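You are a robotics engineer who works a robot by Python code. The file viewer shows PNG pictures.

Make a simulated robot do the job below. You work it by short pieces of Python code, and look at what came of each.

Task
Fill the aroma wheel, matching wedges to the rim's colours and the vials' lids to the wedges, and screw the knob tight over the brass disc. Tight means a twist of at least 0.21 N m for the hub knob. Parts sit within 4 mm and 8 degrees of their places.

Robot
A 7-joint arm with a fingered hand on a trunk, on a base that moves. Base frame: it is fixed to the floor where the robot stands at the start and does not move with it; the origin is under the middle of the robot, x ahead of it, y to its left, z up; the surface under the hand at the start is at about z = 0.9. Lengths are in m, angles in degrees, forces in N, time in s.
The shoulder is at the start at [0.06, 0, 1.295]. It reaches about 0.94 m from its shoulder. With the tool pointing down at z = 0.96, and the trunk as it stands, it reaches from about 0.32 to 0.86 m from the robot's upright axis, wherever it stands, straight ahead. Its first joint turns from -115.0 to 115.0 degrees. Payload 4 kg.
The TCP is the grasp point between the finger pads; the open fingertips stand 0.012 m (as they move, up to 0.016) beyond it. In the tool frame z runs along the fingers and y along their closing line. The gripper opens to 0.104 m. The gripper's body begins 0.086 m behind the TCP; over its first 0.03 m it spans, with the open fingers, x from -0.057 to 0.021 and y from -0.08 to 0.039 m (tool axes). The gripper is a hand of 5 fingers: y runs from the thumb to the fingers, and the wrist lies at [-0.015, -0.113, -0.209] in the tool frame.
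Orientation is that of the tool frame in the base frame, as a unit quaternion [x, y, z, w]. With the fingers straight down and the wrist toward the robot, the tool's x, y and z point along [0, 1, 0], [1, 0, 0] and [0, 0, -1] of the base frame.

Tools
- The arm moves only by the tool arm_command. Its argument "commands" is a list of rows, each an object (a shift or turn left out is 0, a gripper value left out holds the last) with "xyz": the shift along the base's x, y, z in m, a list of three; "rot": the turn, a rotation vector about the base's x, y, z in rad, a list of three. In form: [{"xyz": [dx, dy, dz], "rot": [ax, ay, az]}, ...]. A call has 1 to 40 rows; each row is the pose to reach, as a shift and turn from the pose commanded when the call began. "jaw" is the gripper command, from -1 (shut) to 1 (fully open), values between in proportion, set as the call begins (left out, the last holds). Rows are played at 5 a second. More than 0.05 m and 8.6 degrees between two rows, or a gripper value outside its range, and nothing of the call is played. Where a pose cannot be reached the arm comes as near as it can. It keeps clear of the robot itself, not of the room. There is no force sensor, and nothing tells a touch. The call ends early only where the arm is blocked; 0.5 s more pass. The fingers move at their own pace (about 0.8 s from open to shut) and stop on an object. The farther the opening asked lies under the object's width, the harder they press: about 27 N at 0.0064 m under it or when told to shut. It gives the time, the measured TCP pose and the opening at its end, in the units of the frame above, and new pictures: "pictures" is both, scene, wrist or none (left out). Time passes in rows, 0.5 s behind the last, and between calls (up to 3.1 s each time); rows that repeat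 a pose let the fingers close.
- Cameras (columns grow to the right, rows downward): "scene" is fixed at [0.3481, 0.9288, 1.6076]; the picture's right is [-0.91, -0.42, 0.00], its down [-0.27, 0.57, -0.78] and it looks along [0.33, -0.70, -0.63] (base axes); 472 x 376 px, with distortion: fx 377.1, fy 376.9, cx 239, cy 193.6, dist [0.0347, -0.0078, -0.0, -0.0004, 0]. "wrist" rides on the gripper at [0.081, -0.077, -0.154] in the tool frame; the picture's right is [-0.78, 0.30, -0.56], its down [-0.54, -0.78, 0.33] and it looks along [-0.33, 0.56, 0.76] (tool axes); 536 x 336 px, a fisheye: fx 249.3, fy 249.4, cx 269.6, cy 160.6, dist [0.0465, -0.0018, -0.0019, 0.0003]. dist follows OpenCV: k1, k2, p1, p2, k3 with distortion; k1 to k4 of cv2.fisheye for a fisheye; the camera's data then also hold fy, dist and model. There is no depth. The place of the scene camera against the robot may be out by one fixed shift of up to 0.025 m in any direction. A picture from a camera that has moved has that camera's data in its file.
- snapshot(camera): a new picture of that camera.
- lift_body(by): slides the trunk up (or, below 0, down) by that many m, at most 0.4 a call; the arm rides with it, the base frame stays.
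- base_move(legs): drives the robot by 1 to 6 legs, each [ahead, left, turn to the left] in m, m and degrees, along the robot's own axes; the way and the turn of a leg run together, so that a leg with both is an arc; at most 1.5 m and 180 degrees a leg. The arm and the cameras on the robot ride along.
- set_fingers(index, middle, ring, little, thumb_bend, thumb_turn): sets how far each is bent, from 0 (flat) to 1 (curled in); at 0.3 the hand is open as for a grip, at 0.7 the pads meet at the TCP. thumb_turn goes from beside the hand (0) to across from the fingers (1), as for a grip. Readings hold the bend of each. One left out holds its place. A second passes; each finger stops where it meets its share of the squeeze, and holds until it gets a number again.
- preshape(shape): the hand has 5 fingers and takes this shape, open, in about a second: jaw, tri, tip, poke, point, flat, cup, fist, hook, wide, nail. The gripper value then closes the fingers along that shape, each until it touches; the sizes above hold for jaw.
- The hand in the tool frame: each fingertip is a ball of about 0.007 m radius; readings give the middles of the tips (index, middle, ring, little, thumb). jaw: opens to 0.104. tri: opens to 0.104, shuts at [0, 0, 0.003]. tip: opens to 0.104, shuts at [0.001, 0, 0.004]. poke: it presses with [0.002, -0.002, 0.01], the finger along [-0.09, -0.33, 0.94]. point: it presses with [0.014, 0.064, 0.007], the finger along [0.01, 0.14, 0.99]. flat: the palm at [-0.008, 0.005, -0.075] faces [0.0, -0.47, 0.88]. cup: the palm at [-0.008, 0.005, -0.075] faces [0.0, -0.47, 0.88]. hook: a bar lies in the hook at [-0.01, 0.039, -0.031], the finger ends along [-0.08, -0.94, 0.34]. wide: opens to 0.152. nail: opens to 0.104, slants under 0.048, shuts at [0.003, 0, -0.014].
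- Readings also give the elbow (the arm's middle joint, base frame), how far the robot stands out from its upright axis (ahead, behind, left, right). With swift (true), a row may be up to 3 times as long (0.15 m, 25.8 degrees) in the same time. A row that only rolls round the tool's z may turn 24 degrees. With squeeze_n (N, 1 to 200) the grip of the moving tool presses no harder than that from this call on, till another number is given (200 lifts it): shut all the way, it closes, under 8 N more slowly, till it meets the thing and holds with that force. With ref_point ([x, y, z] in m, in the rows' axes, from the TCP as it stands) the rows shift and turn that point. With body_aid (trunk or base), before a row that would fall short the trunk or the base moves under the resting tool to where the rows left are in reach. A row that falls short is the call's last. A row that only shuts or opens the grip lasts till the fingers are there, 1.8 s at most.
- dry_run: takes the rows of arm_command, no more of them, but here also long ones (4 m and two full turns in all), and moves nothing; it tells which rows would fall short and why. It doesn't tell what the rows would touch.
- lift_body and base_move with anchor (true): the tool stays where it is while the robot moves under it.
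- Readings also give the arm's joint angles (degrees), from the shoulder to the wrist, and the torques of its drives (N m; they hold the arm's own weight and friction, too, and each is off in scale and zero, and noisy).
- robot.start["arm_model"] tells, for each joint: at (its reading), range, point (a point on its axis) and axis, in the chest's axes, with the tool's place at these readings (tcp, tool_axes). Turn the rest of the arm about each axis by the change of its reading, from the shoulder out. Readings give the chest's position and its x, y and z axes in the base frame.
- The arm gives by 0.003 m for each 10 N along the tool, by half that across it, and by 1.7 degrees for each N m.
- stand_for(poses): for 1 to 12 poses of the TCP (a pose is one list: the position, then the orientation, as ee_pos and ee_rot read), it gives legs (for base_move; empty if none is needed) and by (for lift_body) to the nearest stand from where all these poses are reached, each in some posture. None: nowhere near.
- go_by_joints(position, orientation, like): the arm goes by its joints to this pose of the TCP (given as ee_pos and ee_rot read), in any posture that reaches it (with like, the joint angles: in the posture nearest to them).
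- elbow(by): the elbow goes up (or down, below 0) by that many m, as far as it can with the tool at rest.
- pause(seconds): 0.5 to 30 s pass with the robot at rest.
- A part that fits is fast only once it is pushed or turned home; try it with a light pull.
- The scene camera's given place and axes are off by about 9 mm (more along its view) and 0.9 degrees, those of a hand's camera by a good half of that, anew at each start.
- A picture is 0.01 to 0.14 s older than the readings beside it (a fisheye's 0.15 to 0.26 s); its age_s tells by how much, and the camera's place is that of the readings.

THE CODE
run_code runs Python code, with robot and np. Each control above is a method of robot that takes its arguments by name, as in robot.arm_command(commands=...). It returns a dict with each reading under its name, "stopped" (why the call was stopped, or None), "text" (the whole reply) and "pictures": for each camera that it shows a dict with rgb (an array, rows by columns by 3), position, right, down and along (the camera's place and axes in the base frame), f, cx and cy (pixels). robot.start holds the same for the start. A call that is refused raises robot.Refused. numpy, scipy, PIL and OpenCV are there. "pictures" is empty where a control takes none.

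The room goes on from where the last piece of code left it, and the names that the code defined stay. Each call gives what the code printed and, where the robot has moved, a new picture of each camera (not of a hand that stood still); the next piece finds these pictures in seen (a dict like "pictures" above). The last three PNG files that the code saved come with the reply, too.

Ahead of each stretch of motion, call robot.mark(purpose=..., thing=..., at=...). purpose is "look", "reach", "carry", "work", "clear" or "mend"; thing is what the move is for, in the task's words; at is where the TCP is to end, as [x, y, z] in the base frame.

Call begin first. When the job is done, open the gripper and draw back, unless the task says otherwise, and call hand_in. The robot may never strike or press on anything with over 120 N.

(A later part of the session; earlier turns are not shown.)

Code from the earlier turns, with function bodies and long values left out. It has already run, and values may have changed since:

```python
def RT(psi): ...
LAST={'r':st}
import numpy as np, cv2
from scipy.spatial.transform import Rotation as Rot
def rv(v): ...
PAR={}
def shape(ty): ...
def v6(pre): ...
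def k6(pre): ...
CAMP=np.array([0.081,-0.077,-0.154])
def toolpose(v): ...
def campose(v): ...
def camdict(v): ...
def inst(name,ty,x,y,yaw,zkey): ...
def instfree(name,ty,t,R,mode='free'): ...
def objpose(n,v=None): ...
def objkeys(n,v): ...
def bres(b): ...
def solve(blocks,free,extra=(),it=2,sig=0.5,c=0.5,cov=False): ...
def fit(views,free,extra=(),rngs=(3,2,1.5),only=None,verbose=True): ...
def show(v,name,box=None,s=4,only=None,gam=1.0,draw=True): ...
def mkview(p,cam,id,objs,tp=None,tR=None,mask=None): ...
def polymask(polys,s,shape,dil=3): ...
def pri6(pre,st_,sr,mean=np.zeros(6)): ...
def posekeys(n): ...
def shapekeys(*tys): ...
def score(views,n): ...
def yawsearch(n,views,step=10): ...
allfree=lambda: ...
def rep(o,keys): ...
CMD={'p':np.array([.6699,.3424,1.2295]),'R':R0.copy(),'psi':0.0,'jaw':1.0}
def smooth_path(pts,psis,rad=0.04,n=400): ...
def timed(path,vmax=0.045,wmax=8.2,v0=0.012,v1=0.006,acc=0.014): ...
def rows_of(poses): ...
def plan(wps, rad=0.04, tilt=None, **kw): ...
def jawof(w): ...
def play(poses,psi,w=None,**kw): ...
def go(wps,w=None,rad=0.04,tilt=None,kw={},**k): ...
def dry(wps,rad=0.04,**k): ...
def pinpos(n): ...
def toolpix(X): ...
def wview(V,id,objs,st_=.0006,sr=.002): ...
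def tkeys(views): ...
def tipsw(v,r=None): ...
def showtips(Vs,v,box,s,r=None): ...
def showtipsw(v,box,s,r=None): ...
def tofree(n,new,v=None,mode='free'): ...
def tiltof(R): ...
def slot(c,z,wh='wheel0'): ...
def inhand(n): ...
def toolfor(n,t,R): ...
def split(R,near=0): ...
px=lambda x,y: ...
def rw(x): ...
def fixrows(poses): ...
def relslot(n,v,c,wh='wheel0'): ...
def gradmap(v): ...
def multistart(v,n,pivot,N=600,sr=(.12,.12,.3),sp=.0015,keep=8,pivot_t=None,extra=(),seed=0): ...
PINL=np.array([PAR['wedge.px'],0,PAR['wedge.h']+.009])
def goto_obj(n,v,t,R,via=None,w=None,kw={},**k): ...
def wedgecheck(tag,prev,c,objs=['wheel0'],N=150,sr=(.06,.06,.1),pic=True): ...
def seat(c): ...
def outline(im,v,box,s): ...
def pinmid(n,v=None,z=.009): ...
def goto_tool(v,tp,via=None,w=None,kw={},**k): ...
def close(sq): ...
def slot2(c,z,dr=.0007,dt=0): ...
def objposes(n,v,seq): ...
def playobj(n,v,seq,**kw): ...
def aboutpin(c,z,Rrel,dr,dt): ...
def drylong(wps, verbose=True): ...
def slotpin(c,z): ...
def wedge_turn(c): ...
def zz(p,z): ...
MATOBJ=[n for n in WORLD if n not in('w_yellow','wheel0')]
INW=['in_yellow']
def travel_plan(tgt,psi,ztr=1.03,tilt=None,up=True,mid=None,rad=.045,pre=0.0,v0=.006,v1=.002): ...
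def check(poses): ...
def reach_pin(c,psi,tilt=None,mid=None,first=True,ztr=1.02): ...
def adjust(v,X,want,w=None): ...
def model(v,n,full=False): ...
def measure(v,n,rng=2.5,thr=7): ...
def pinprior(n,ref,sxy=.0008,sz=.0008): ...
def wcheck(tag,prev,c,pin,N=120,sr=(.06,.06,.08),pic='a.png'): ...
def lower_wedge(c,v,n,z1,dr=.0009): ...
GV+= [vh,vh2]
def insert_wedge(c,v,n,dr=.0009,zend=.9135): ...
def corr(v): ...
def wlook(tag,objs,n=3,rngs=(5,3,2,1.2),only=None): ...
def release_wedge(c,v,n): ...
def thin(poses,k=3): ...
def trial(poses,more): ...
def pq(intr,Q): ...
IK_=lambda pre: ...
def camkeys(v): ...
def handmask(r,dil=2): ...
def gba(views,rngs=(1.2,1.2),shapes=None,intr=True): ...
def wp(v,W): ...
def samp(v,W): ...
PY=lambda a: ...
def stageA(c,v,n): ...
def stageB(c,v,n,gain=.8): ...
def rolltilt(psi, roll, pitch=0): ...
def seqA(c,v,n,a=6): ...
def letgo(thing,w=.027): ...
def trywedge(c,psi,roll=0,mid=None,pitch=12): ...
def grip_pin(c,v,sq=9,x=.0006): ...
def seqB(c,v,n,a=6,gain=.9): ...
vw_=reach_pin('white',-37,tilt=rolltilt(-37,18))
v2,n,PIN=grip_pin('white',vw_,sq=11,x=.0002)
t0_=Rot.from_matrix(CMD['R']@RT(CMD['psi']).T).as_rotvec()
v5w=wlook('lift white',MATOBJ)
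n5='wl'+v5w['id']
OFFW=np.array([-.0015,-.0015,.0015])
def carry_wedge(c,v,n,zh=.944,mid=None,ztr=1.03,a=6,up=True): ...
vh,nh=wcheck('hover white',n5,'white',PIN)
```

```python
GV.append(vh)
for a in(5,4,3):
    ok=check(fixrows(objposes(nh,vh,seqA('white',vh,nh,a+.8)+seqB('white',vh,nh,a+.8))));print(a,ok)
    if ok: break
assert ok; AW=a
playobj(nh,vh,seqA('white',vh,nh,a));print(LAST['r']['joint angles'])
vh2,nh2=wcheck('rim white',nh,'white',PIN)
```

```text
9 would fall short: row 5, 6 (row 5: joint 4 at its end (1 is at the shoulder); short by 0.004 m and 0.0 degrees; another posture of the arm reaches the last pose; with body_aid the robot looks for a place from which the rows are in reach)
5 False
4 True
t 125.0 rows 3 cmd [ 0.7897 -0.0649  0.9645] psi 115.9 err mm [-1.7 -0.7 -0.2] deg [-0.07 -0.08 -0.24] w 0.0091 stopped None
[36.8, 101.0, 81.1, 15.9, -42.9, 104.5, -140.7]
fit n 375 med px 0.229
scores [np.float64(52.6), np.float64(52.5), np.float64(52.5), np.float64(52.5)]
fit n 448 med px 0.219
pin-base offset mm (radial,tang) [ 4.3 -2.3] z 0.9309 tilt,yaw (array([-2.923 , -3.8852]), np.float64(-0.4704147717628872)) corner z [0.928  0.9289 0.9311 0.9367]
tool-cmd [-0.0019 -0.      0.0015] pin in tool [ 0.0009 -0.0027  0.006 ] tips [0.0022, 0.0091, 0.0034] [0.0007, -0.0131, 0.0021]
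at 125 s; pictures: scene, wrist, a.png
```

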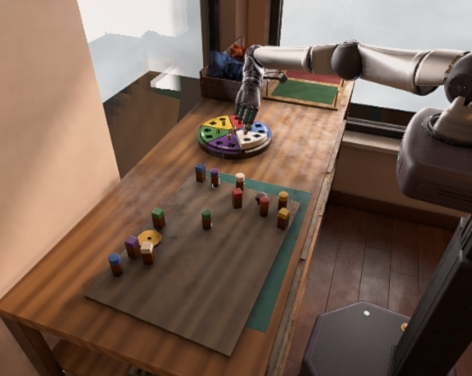

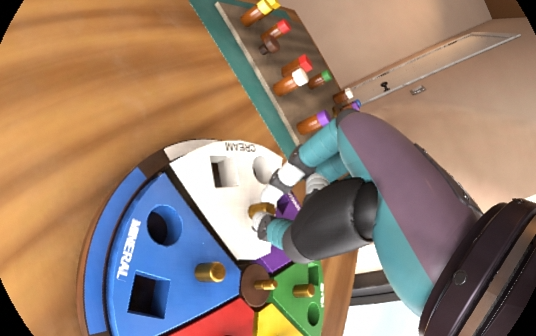

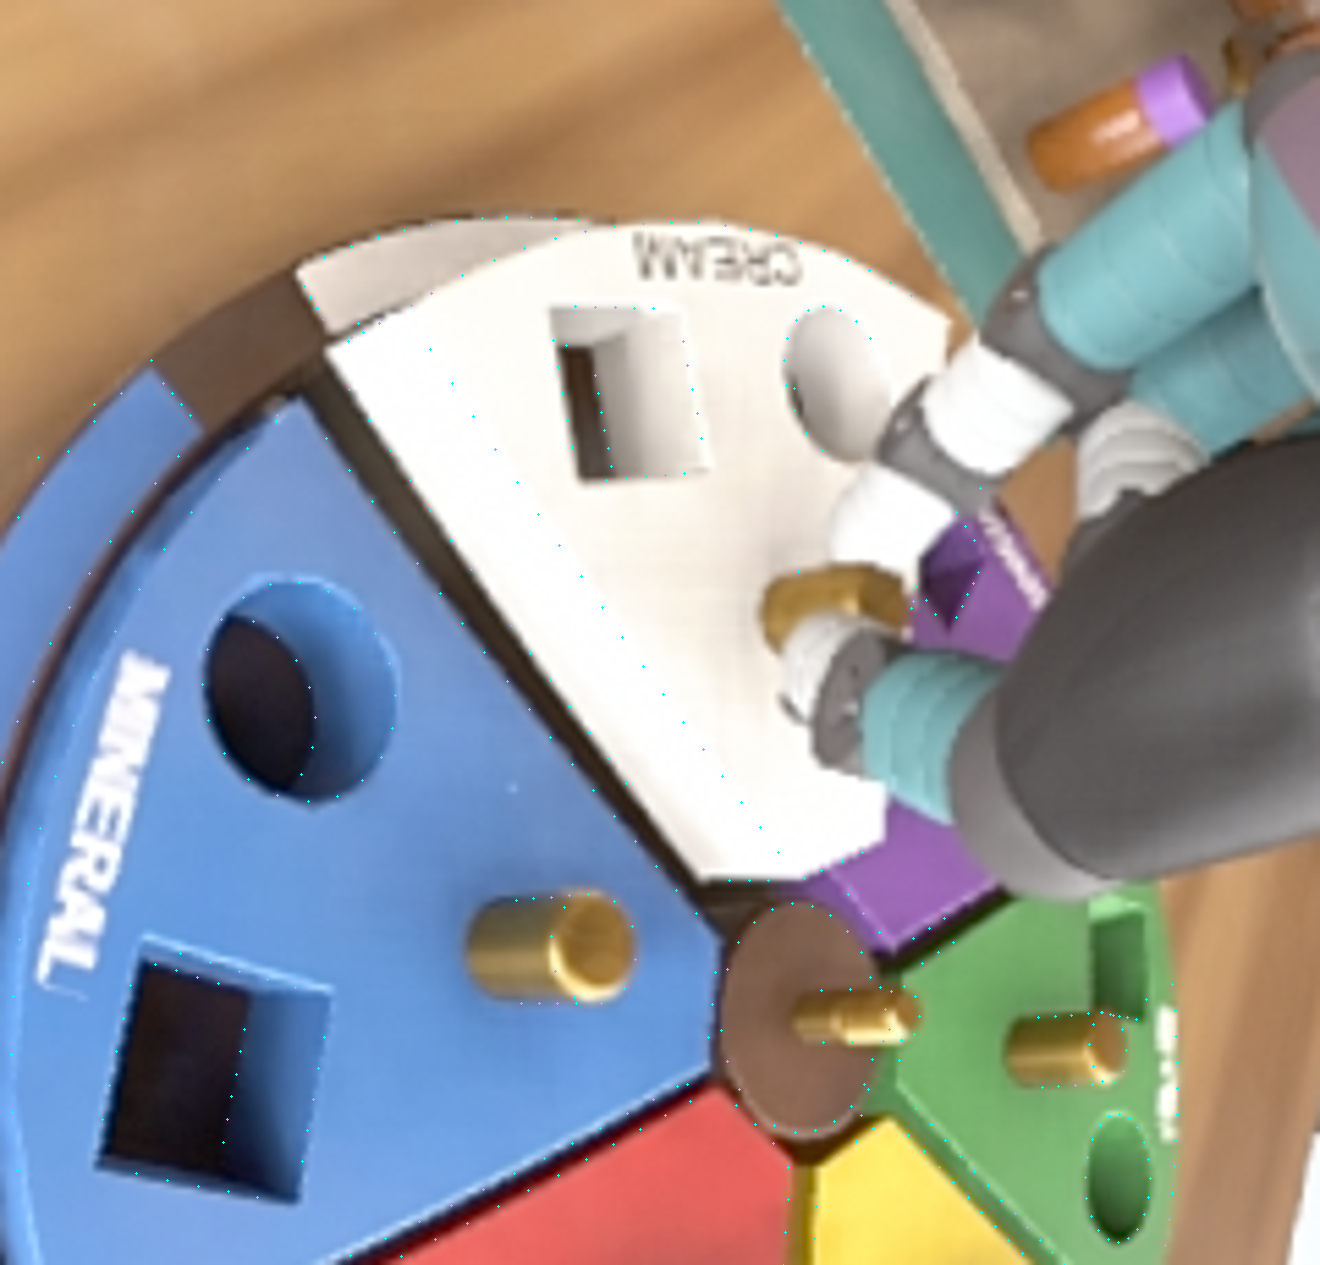

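```python
def sview(v,objs,mask=None):
    s=mkview(v['V']['s'],'s','s'+v['id'],objs,mask=mask); s['link']=v; return s
_objpose=objpose
def objpose(n,v=None): return _objpose(n,v['link'] if v is not None and 'link' in v else v)
_objkeys=objkeys
def objkeys(n,v): return _objkeys(n,v['link'] if 'link' in v else v)
def scenemask(v,dil=1):
    # rough hand mask in the scene picture: fingers and body as capsules
    t,R=toolpose(v); tips=np.array(v['r']['fingertips']); s=mkview(v['V']['s'],'s','x',[]); m=np.zeros((376,472),np.uint8)
    caps=[(tips[0],tips[0]+[0,.024,-.025],.008),(tips[0]+[0,.024,-.025],[0,.035,-.075],.011),(tips[4],tips[4]+[0,-.012,-.014],.009),(tips[4]+[0,-.012,-.014],[0,-.04,-.09],.016),([-.015,.025,-.075],[-.015,-.113,-.209],.042),([-.012,.025,-.04],[-.04,.015,-.05],.018),(CAMP,CAMP,.028)]
    for a,b,r in caps:
        A=t+R@np.array(a);B=t+R@np.array(b);uv=wp(s,[A,B]);w=2*r/np.linalg.norm(A-campose(s)[0])*377
        cv2.line(m,tuple((uv[0]*16).astype(int)),tuple((uv[1]*16).astype(int)),1,int(round(w+2*dil)),shift=4)
    return m>0
vhj=dict(vh);vhj['objs']=['wheel0']+INW+[nh2]
sA=sview(vhj,vhj['objs'],scenemask(vh));sB=sview(vh2,vh2['objs'],scenemask(vh2))
instfree(nh2,'wedge',*inhand(nh),'hand')
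for vs_,sg in(([vhj,vh2],.0005),([vhj,vh2,sA,sB],.0005)):
    o=fit(vs_,k6(nh2),only=[nh2],extra=[pinprior(nh2,PIN+[.0006,-.0005,0],sg,sg)],rngs=(1.5,1.2,1.2));rep(o,k6(nh2));relslot(nh2,vh2,'white');print(inhand(nh2)[0]+inhand(nh2)[1]@PINL)
show(vh2,'a.png',(150,120,320,290),8,gam=2.2,only=[nh2]);outline(show(sB,None,(215,100,285,160),16,only=[nh2]),sB,(215,100,285,160),16).save('b.png')
```

```text
fit n 191 med px 0.237
wh49v.x -0.0259(0.2)  wh49v.y -0.0501(0.3)  wh49v.z 0.0364(0.6)  wh49v.a -0.0033(5.0)  wh49v.b -0.0007(7.3)  wh49v.c -0.0003(3.7)
pin-base offset mm (radial,tang) [ 3.6 -0.4] z 0.9324 tilt,yaw (array([-0.0932, -3.9194]), np.float64(0.12134036034499077)) corner z [0.9299 0.93   0.9353 0.9355]
[ 0.0004 -0.0033  0.0044]
fit n 457 med px 0.277
wh49v.x -0.0260(0.2)  wh49v.y -0.0495(0.2)  wh49v.z 0.0374(0.5)  wh49v.a -0.0161(5.7)  wh49v.b -0.0379(5.9)  wh49v.c 0.0140(3.1)
pin-base offset mm (radial,tang) [ 4. -2.] z 0.931 tilt,yaw (array([-2.2688, -3.3734]), np.float64(-0.739619578180089)) corner z [0.9285 0.9293 0.9315 0.9358]
[ 0.0008 -0.0027  0.0058]
at 125 s; pictures: a.png, b.png
```

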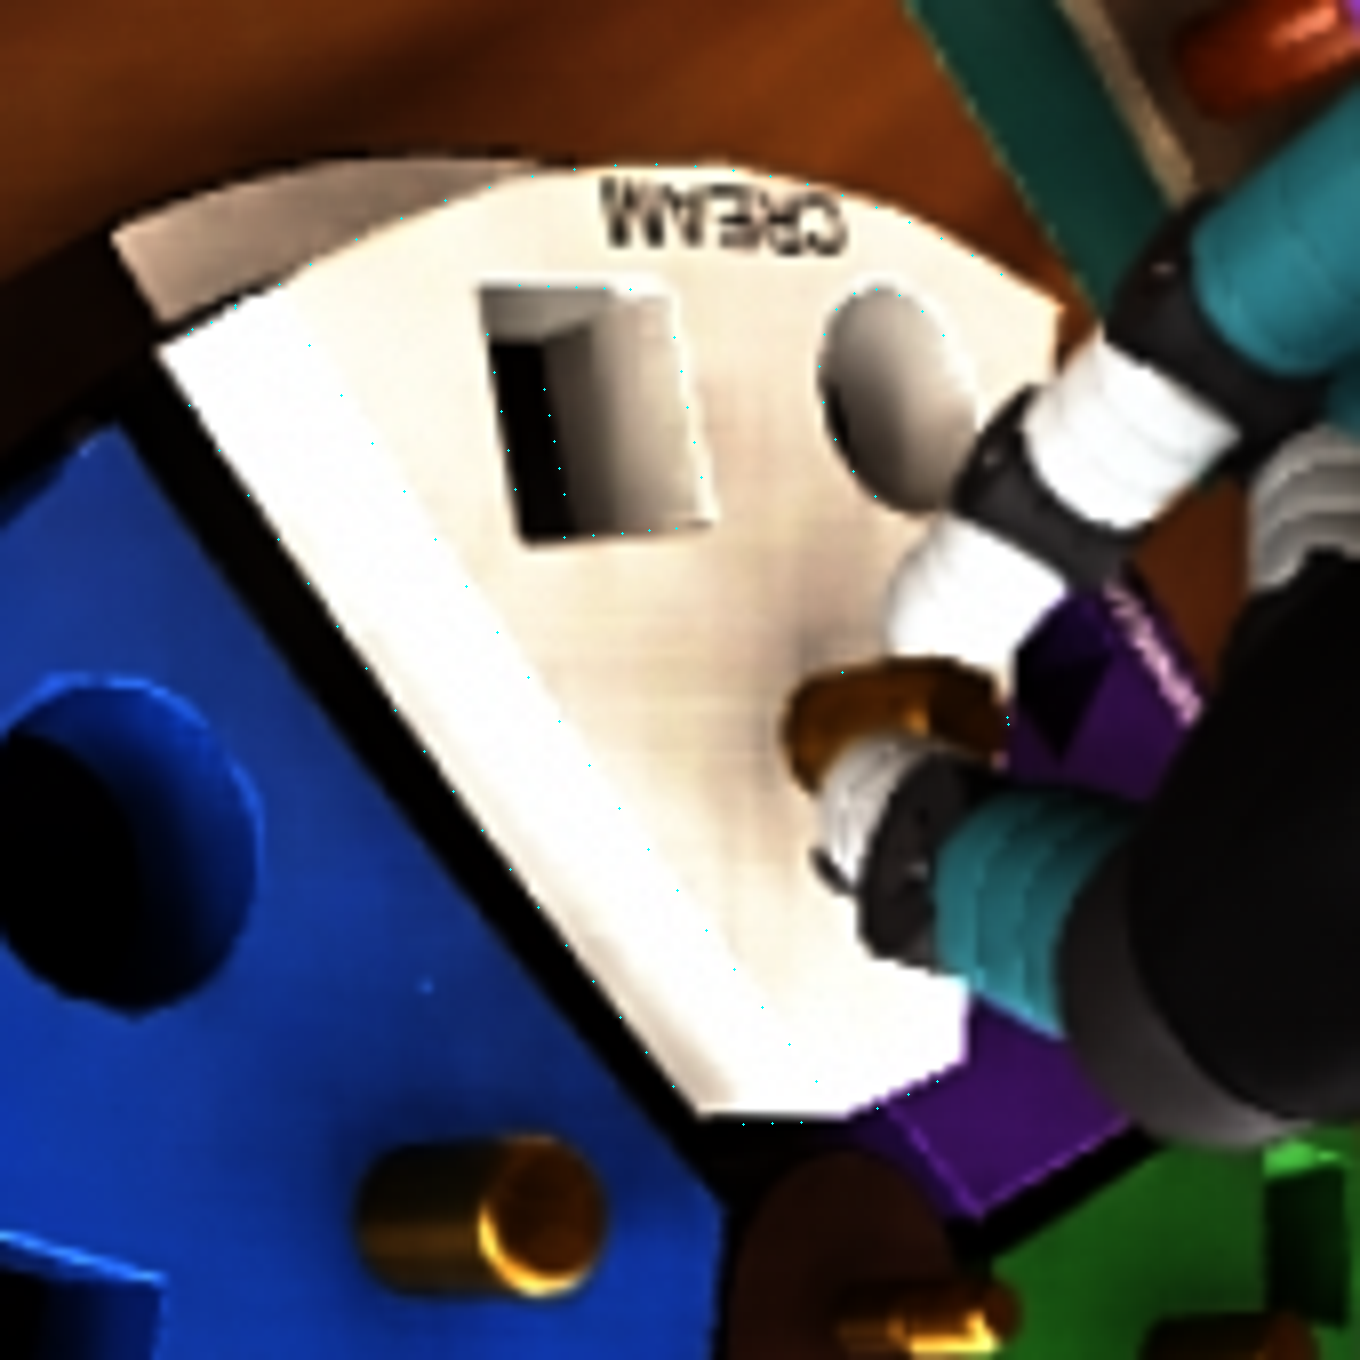

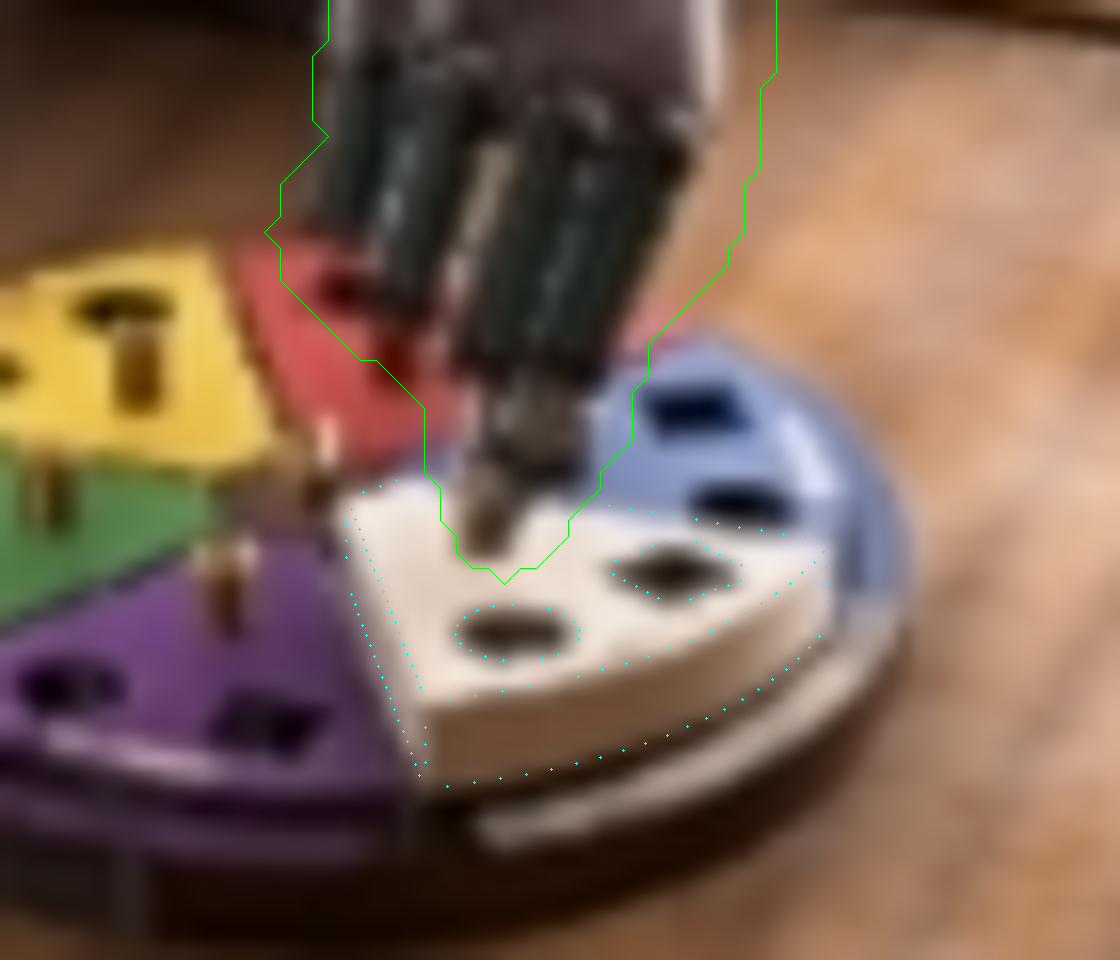

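```python
ta,Ra=inhand(nh);tb,Rb=inhand(nh2);Rm=Rot.from_matrix(np.array([Ra,Rb])).mean(weights=[.4,.6]).as_matrix()
pmid=.4*(ta+Ra@PINL)+.6*(tb+Rb@PINL);instfree(nh2,'wedge',pmid-Rm@PINL,Rm,'hand');relslot(nh2,vh2,'white')
assert check(fixrows(objposes(nh2,vh2,seqB('white',vh2,nh2,4))))
r=playobj(nh2,vh2,seqB('white',vh2,nh2,4));print(r['joint torques'])
vh3,nh3=wcheck('in white',nh2,'white',pmid)
```

```text
pin-base offset mm (radial,tang) [ 3.8 -1.3] z 0.9316 tilt,yaw (array([-1.3409, -3.5526]), np.float64(-0.4210470828879014)) corner z [0.9292 0.9296 0.9331 0.9356]
t 126.7 rows 6 cmd [ 0.7901 -0.0659  0.9479] psi 116.9 err mm [-3.7 -4.8  1.7] deg [ 0.01  0.17 -0.05] w 0.0084 stopped None
time: 126.7
ee_pos: [0.7864, -0.0707, 0.9496]
ee_rot: [-0.229, 0.962, 0.093, 0.115]
gripper_width: 0.0084
shape: tip
bend: [0.71, 1.0, 1.0, 1.0, 0.67, 1.0]
fingertips: [[0.0032, 0.0046, 0.0018], [-0.0073, -0.0027, -0.0566], [-0.0251, -0.0052, -0.0638], [-0.0358, -0.0078, -0.0689], [0.0028, -0.0073, 0.0007]]
joint angles: [40.2, 101.0, 79.5, 23.2, -44.1, 98.7, -140.8]
joint torques: [-2.73, -24.17, 4.01, -0.64, 1.1, -0.7, -0.2]
elbow: [0.4881, -0.1137, 1.2271]
joints allow a turn about the tool's z of: [320.0, -30.0]
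trunk travel left (down, up): [-0.874, 0.116]
robot x, y, heading: [0.1662, 0.1098, 0.3]
stands out: [0.703, 0.276, 0.276, 0.381]
chest position: [0.1664, 0.1101, 1.2945]
chest axes: [[1.0, -0.0002, -0.0012], [0.0002, 1.0, 0.0008], [0.0012, -0.0008, 1.0]]
[-2.73, -24.17, 4.01, -0.64, 1.1, -0.7, -0.2]
fit n 377 med px 0.205
scores [np.float64(21.7), np.float64(19.5), np.float64(17.5), np.float64(16.8)]
fit n 411 med px 0.222
pin-base offset mm (radial,tang) [0.5 7.5] z 0.9155 tilt,yaw (array([8.3002, 1.19  ]), np.float64(4.810358042218178)) corner z [0.9172 0.9145 0.9232 0.907 ]
tool-cmd [-0.0036 -0.0016  0.0026] pin in tool [ 0.0011 -0.0041  0.0058] tips [0.0032, 0.0046, 0.0018] [0.0028, -0.0073, 0.0007]
at 127 s; pictures: scene, wrist, a.png
```

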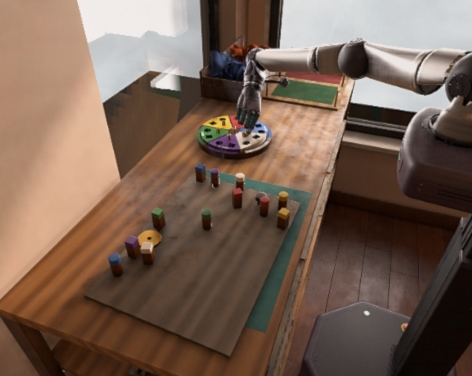

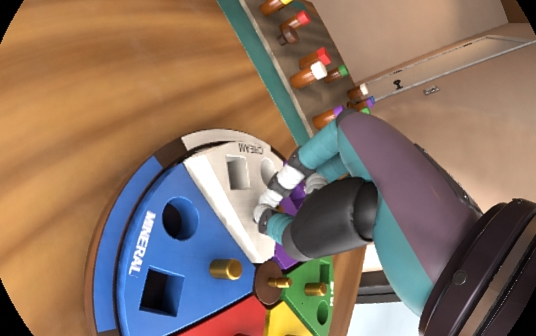

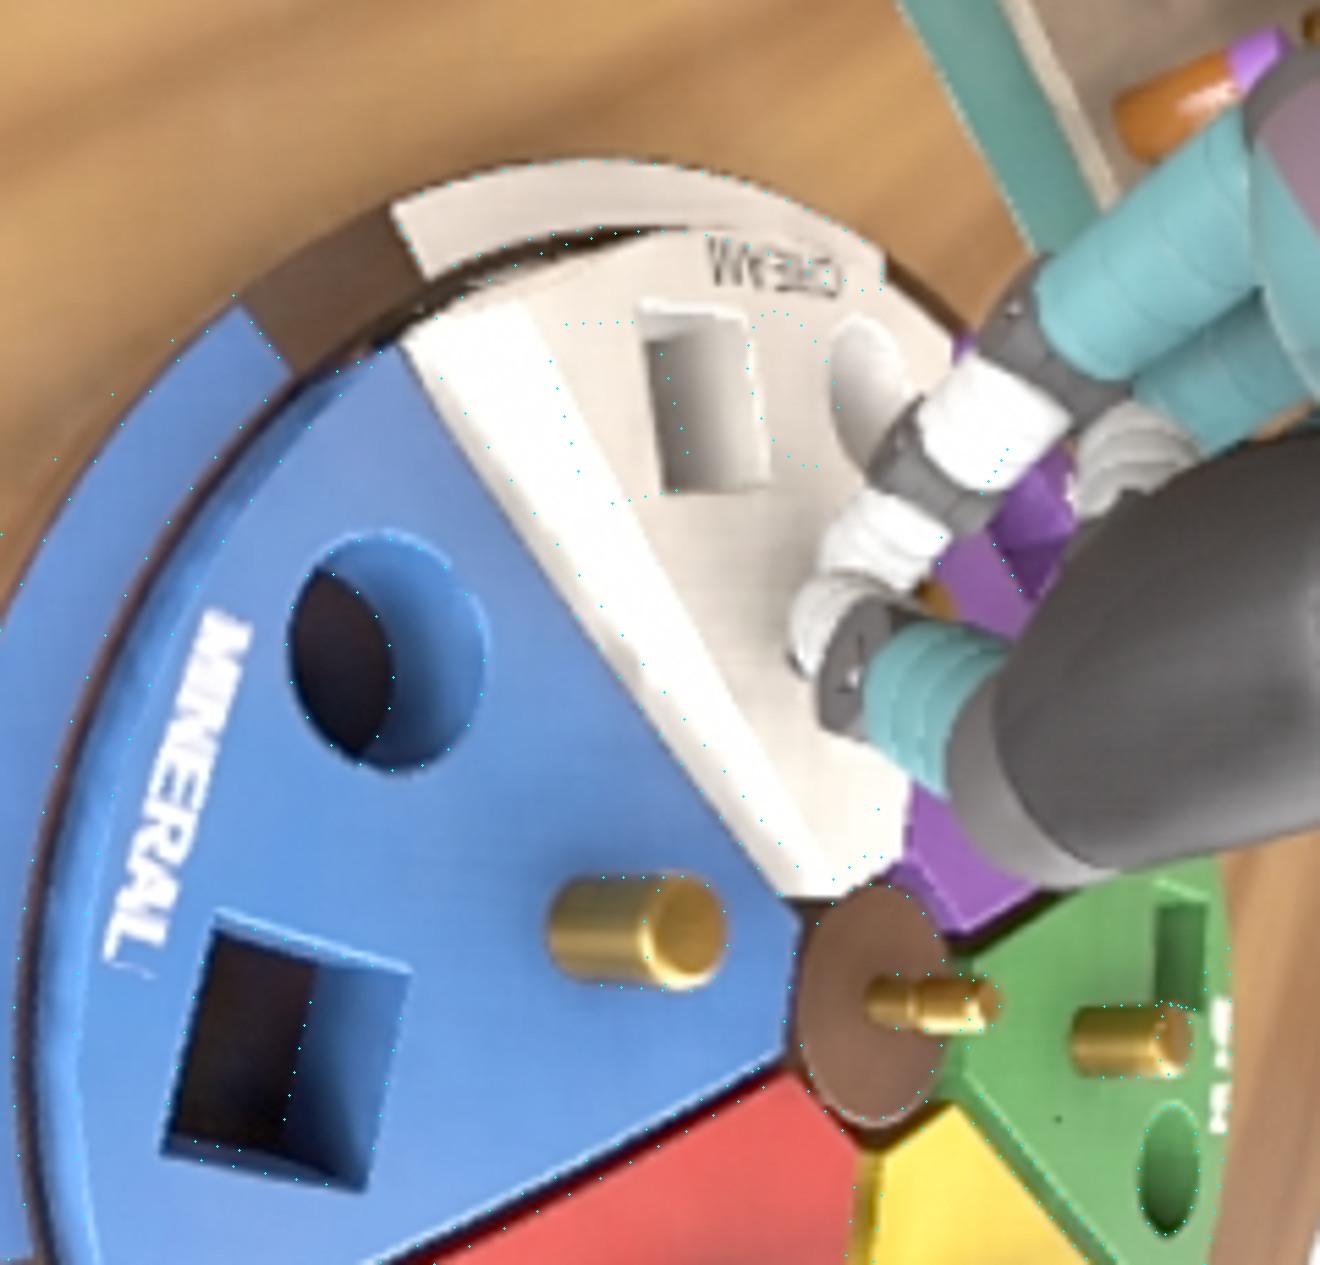

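```python
ts,Rs=slot('white',0);t,R=toolpose(vh3)
tw,Rw=aboutpin('white',.9225,rv(np.radians([7,2,0])),.001,.002)
instfree(nh3,'wedge',R.T@(tw-t),R.T@Rw,'hand')
multistart(vh3,nh3,PINL,N=800,sr=(.05,.05,.04),keep=8,sp=.002)
sC=sview(vh3,vh3['objs'],scenemask(vh3))
for vs_ in([vh3],[vh3,sC]):
    o=fit(vs_,k6(nh3),only=[nh3],rngs=(1.5,1.2,1.2));relslot(nh3,vh3,'white');print(inhand(nh3)[0]+inhand(nh3)[1]@PINL)
show(vh3,'a.png',(150,120,320,290),8,gam=1.6,only=[nh3]);outline(show(sC,None,(215,100,285,160),16,only=[nh3]),sC,(215,100,285,160),16).save('b.png')
print(v6('T'+vh3['id']))
```

```text
scores [np.float64(31.9), np.float64(31.9), np.float64(30.6), np.float64(30.4), np.float64(30.4), np.float64(30.3), np.float64(30.0), np.float64(30.0)]
fit n 55 med px 0.193
pin-base offset mm (radial,tang) [-1.6 -0.2] z 0.9192 tilt,yaw (array([ 6.8551, -0.0469]), np.float64(-3.6913588945738542)) corner z [0.9206 0.9184 0.9255 0.9123]
[-0.0068 -0.0015  0.0044]
fit n 159 med px 0.304
pin-base offset mm (radial,tang) [-1.1  1.9] z 0.9205 tilt,yaw (array([ 8.41  , -1.7263]), np.float64(-1.4943467824440975)) corner z [0.9209 0.9181 0.9298 0.9135]
[-0.0064 -0.0024  0.003 ]
[ 0.0001  0.0022  0.0009  0.0015 -0.0033  0.0013]
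at 127 s; pictures: a.png, b.png
```

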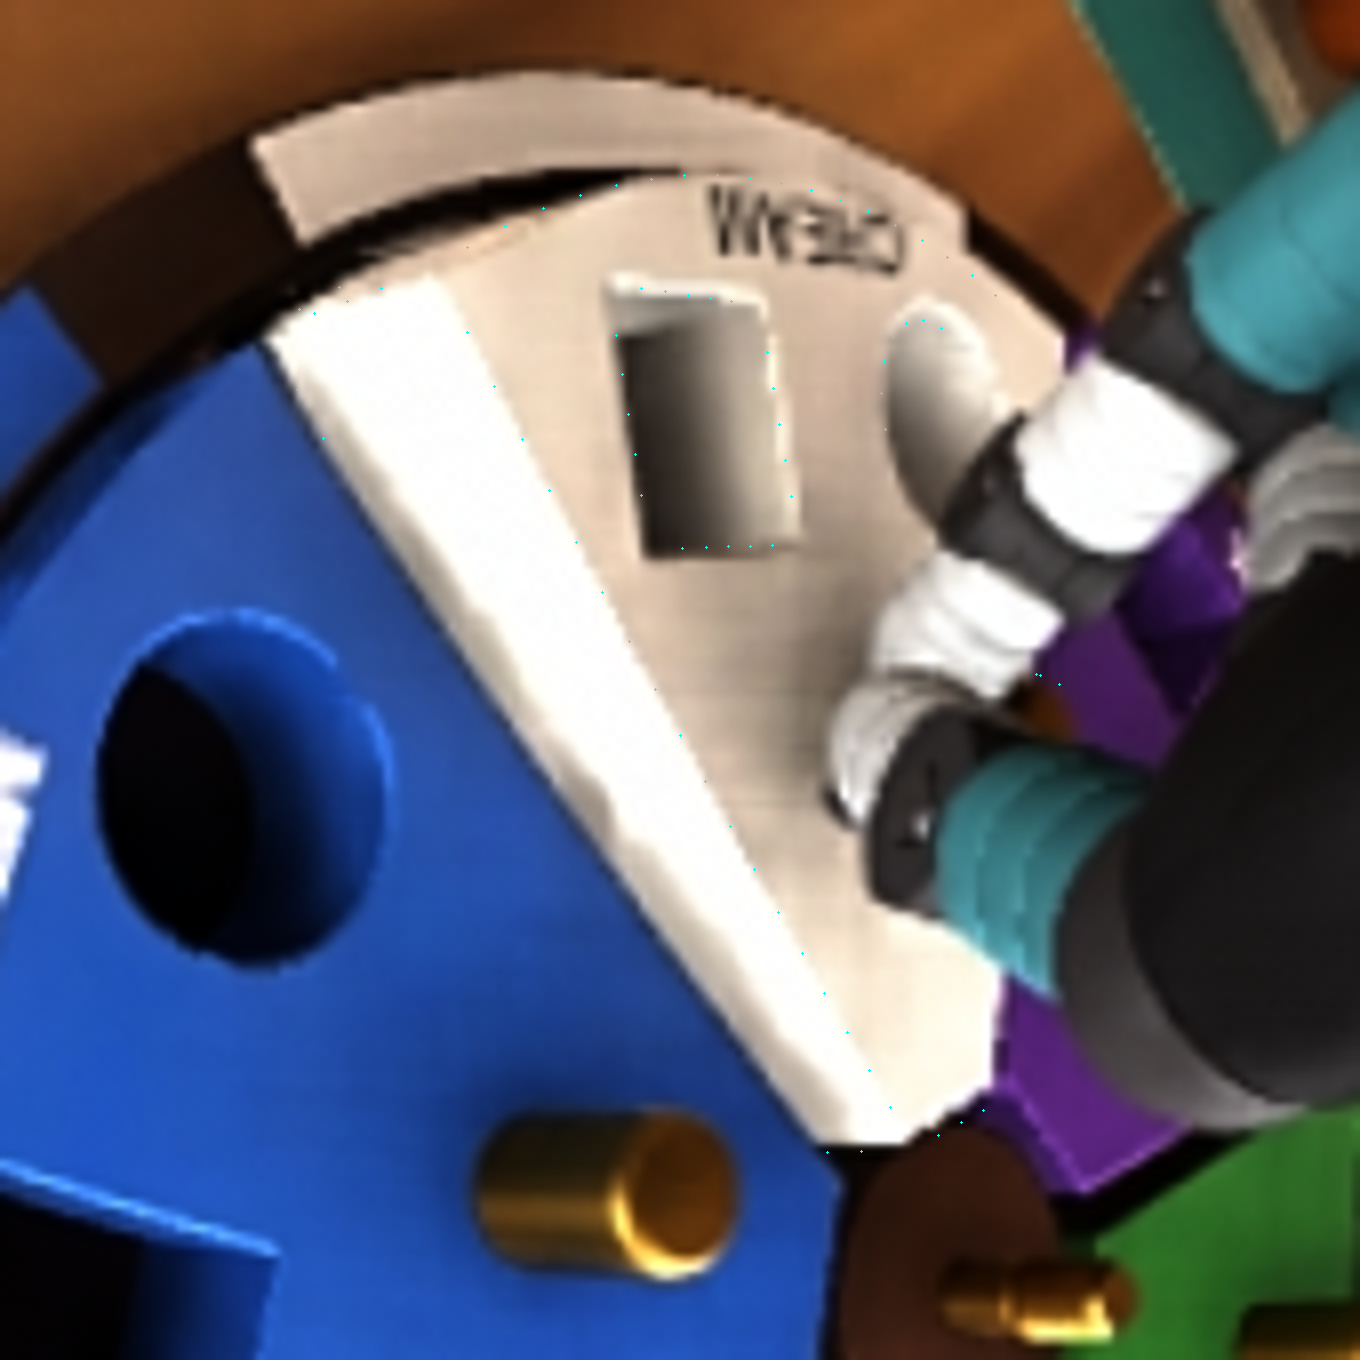

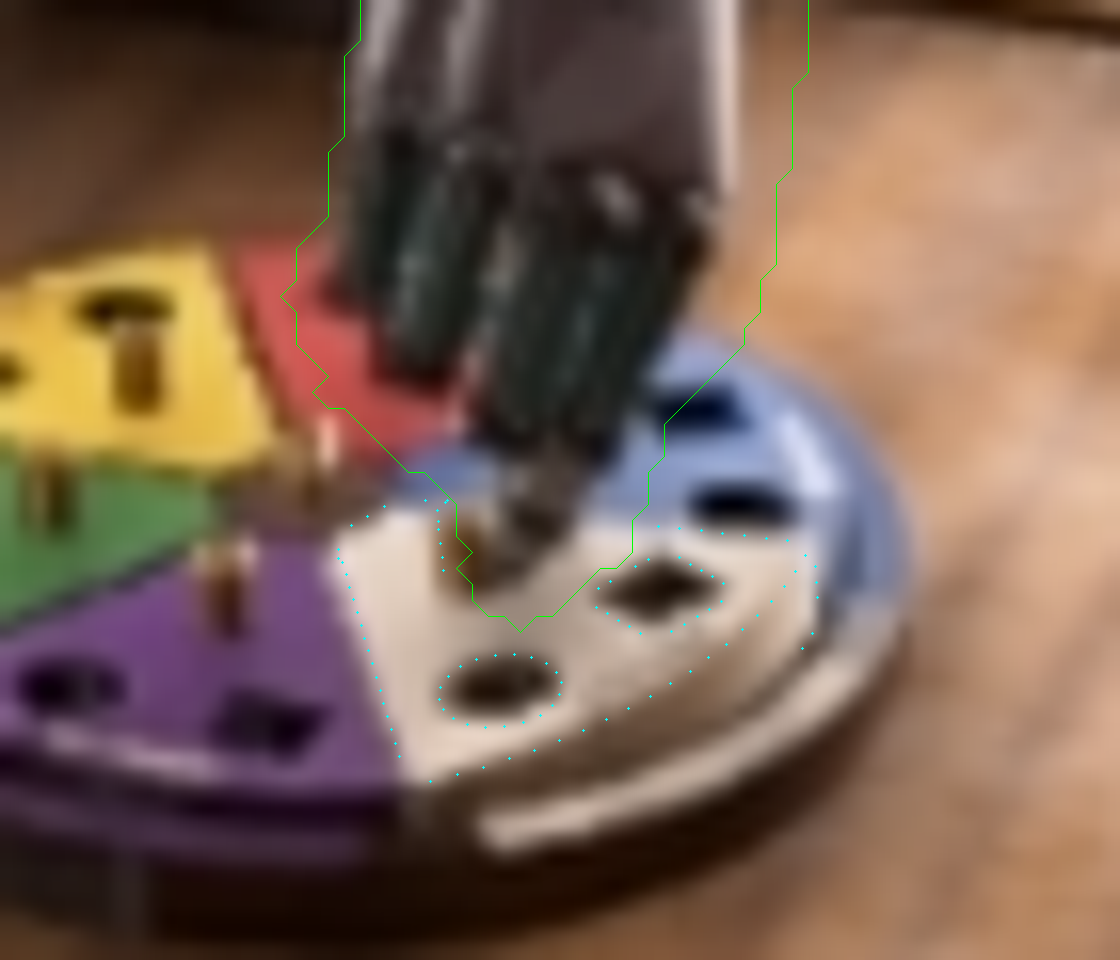

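```python
robot.mark(purpose='mend',thing='white wedge',at=[0.791,-0.066,0.952])
r=play([(CMD['p']+[0,0,.002],CMD['R'])],CMD['psi'],w=.03)
vm=wlook('white open',['wheel0']+INW);instfree('fw','wedge',*objpose(nh3,vh3));tofree('fw','fwh',vm,'hand');vm['objs'].append('fwh')
multistart(vm,'fwh',PINL,N=500,sr=(.06,.04,.04),keep=8,sp=.002)
sC=sview(vm,vm['objs'],scenemask(vm))
for vs_ in([vm],[vm,sC]):
    o=fit(vs_,k6('fwh'),only=['fwh'],rngs=(1.5,1.2,1.2));relslot('fwh',vm,'white');print(inhand('fwh')[0]+inhand('fwh')[1]@PINL)
show(vm,'a.png',(150,120,320,290),8,gam=1.6,only=['fwh']);outline(show(sC,None,(215,100,285,160),16,only=['fwh']),sC,(215,100,285,160),16).save('b.png')
print(v6('T'+vm['id']),corr(vm)[0])
```

```text
t 127.7 rows 1 cmd [ 0.7901 -0.0659  0.9499] psi 116.9 err mm [-1.5 -1.8  1.7] deg [0.02 0.04 0.05] w 0.0301 stopped None
fit n 389 med px 0.215
scores [np.float64(62.6), np.float64(29.9), np.float64(29.5), np.float64(28.9), np.float64(21.0), np.float64(20.1), np.float64(19.7), np.float64(17.6)]
fit n 102 med px 0.145
pin-base offset mm (radial,tang) [0.3 1.5] z 0.9157 tilt,yaw (array([-0.1224,  0.4492]), np.float64(-0.29956636658220515)) corner z [0.916  0.916  0.9153 0.9155]
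[ 0.0019 -0.0044  0.006 ]
fit n 195 med px 0.171
pin-base offset mm (radial,tang) [0.3 1.2] z 0.9155 tilt,yaw (array([-0.2435,  0.474 ]), np.float64(-0.37658030901398154)) corner z [0.9157 0.9158 0.9149 0.9153]
[ 0.0019 -0.0042  0.0063]
[-0.0002  0.0027 -0.0001  0.0029 -0.0029  0.0003] [-0.0018  0.0003  0.0015]
at 128 s; pictures: scene, wrist, a.png, b.png
```

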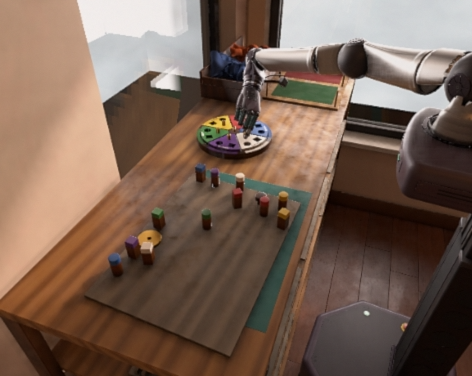

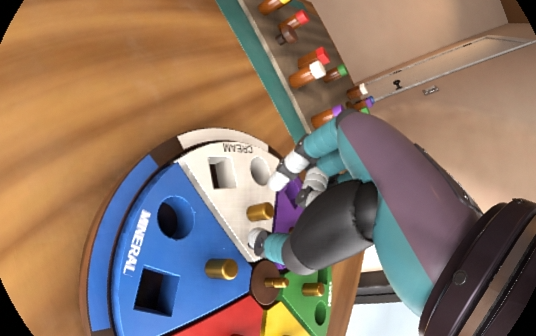

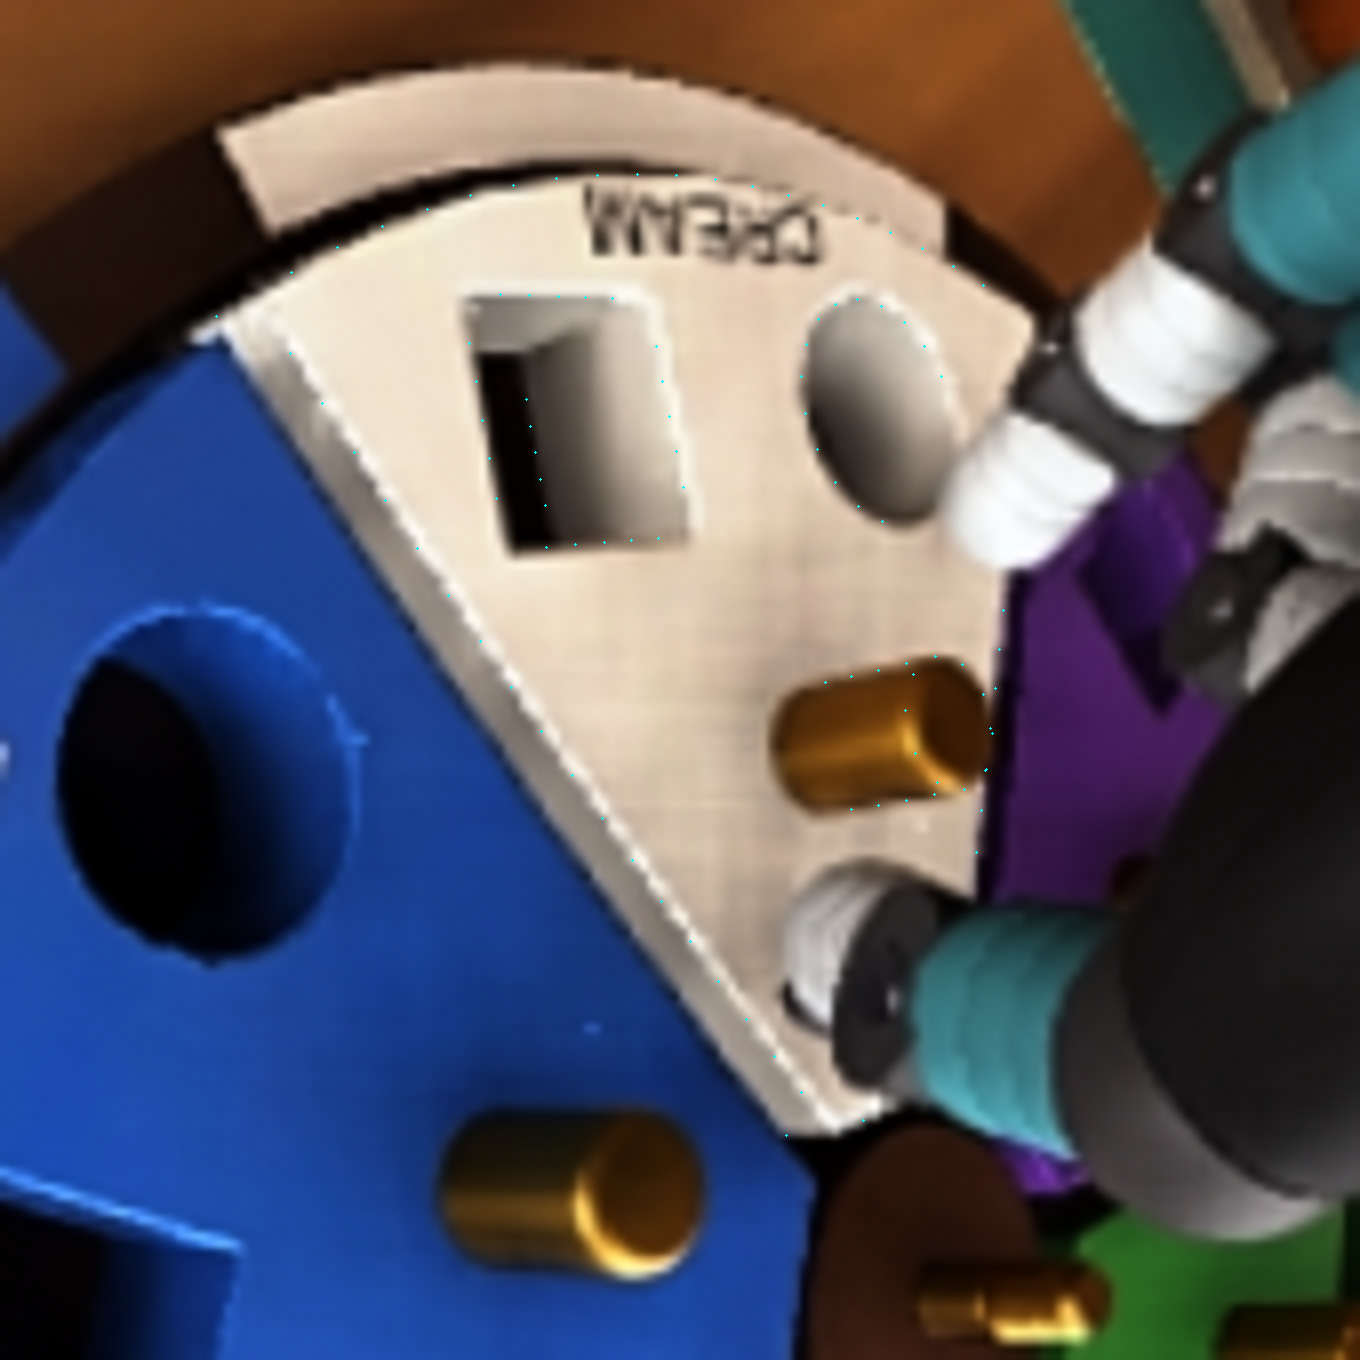

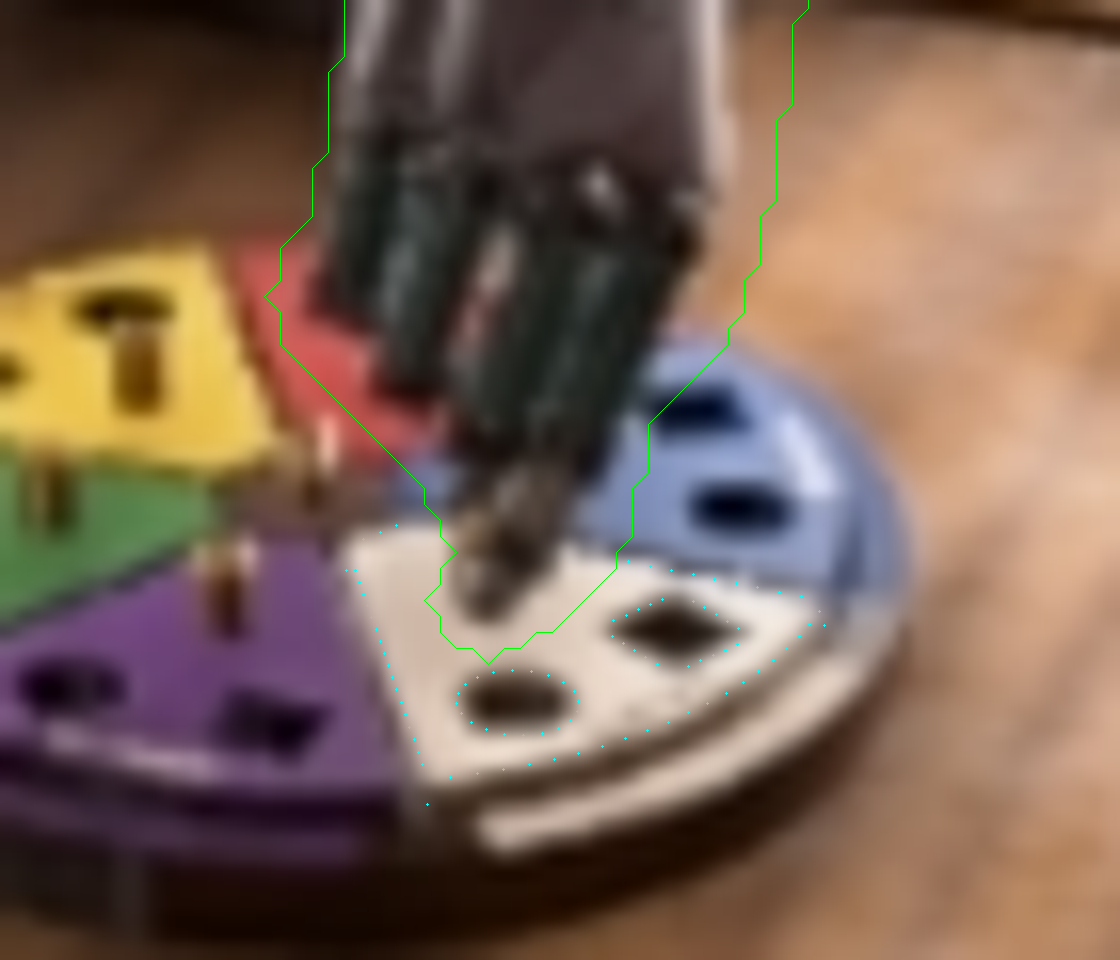

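```python
t,R=objpose('fwh',vm);inst('in_white','wedge',t[0],t[1],np.arctan2(R[1,0],R[0,0]),['ztab','wheel_fl']);INW.append('in_white');vm['objs'][-1]='in_white'
fit([vm],posekeys('in_white'),only=['in_white'],rngs=(1.5,1.2));relslot('in_white',None,'white')
for n_ in MATOBJ:
    if n_[0] in 'vdk': print(n_,objpose(n_)[0][:2],round(np.degrees(PAR[n_+'.c'])%90,1) if n_[:2]=='vs' else '')
ZG=.0455; VG=np.array([0,0,ZG])
def hole(name,z=None):
    ty,c=name.split('_')[:2]; t,R=objpose('in_'+c+SUF); s=shape('wedge'); p=t+R@([s['sx'],s['sy'],s['h']] if ty=='vs' else [s['rx'],s['ry'],s['h']])
    return p,np.degrees(np.arctan2(R[1,0],R[0,0]))
SUF=''
def vial_tcp(name,psi,roll=0):
    Rt=rv(rolltilt(psi,roll))@RT(psi); return objpose(name)[0]+VG-Rt@[.0005,-.0012,.0035]
def tryvial(name,psi,psi2,roll=0):
    pk=vial_tcp(name,psi,roll);pl=hole(name)[0]+[0,0,.03]
    more=[(zz(pk,1.04),psi,rolltilt(psi,roll)),(zz(pl,1.04),psi2,rolltilt(psi2,roll)),(zz(pl,.99),psi2,rolltilt(psi2,roll-3,-3)),(pl,psi2,rolltilt(psi2,roll-3,-3))]
    print(name,psi,psi2,roll,end=' ');return trial(travel_plan(pk,psi,1.02,rolltilt(psi,roll)),more)
for a in[(90,95.8,0),(90,95.8,6),(90,95.8,10),(90,5.8,6)]: tryvial('vs_purple',*a)
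```

```text
fit n 103 med px 0.174
pin-base offset mm (radial,tang) [0.4 1.5] z 0.9156 tilt,yaw (array([-0.,  0.]), np.float64(-0.03883629744651706)) corner z [0.9156 0.9156 0.9156 0.9156]
vr_purple [0.7746 0.1808] 
vs_purple [0.8171 0.5008] 2.0
vr_red [0.5987 0.2362] 
vs_red [0.6769 0.2371] 42.4
vr_yellow [0.562  0.1957] 
vs_yellow [0.5375 0.2587] 80.8
vr_white [0.6997 0.1709] 
vs_white [0.7766 0.501 ] 23.6
vr_green [0.711  0.3448] 
vs_green [0.8209 0.3948] 3.3
vr_blue [0.8196 0.5586] 
vs_blue [0.8225 0.1791] 89.9
disc0 [0.8159 0.4454] 
knob0 [0.6234 0.1989] 
vs_purple 90 95.8 0 19 14 every row is in reach
vs_purple 90 95.8 6 19 14 every row is in reach
vs_purple 90 95.8 10 19 14 every row is in reach
vs_purple 90 5.8 6 19 17 every row is in reach
at 128 s; pictures: scene, wrist
```

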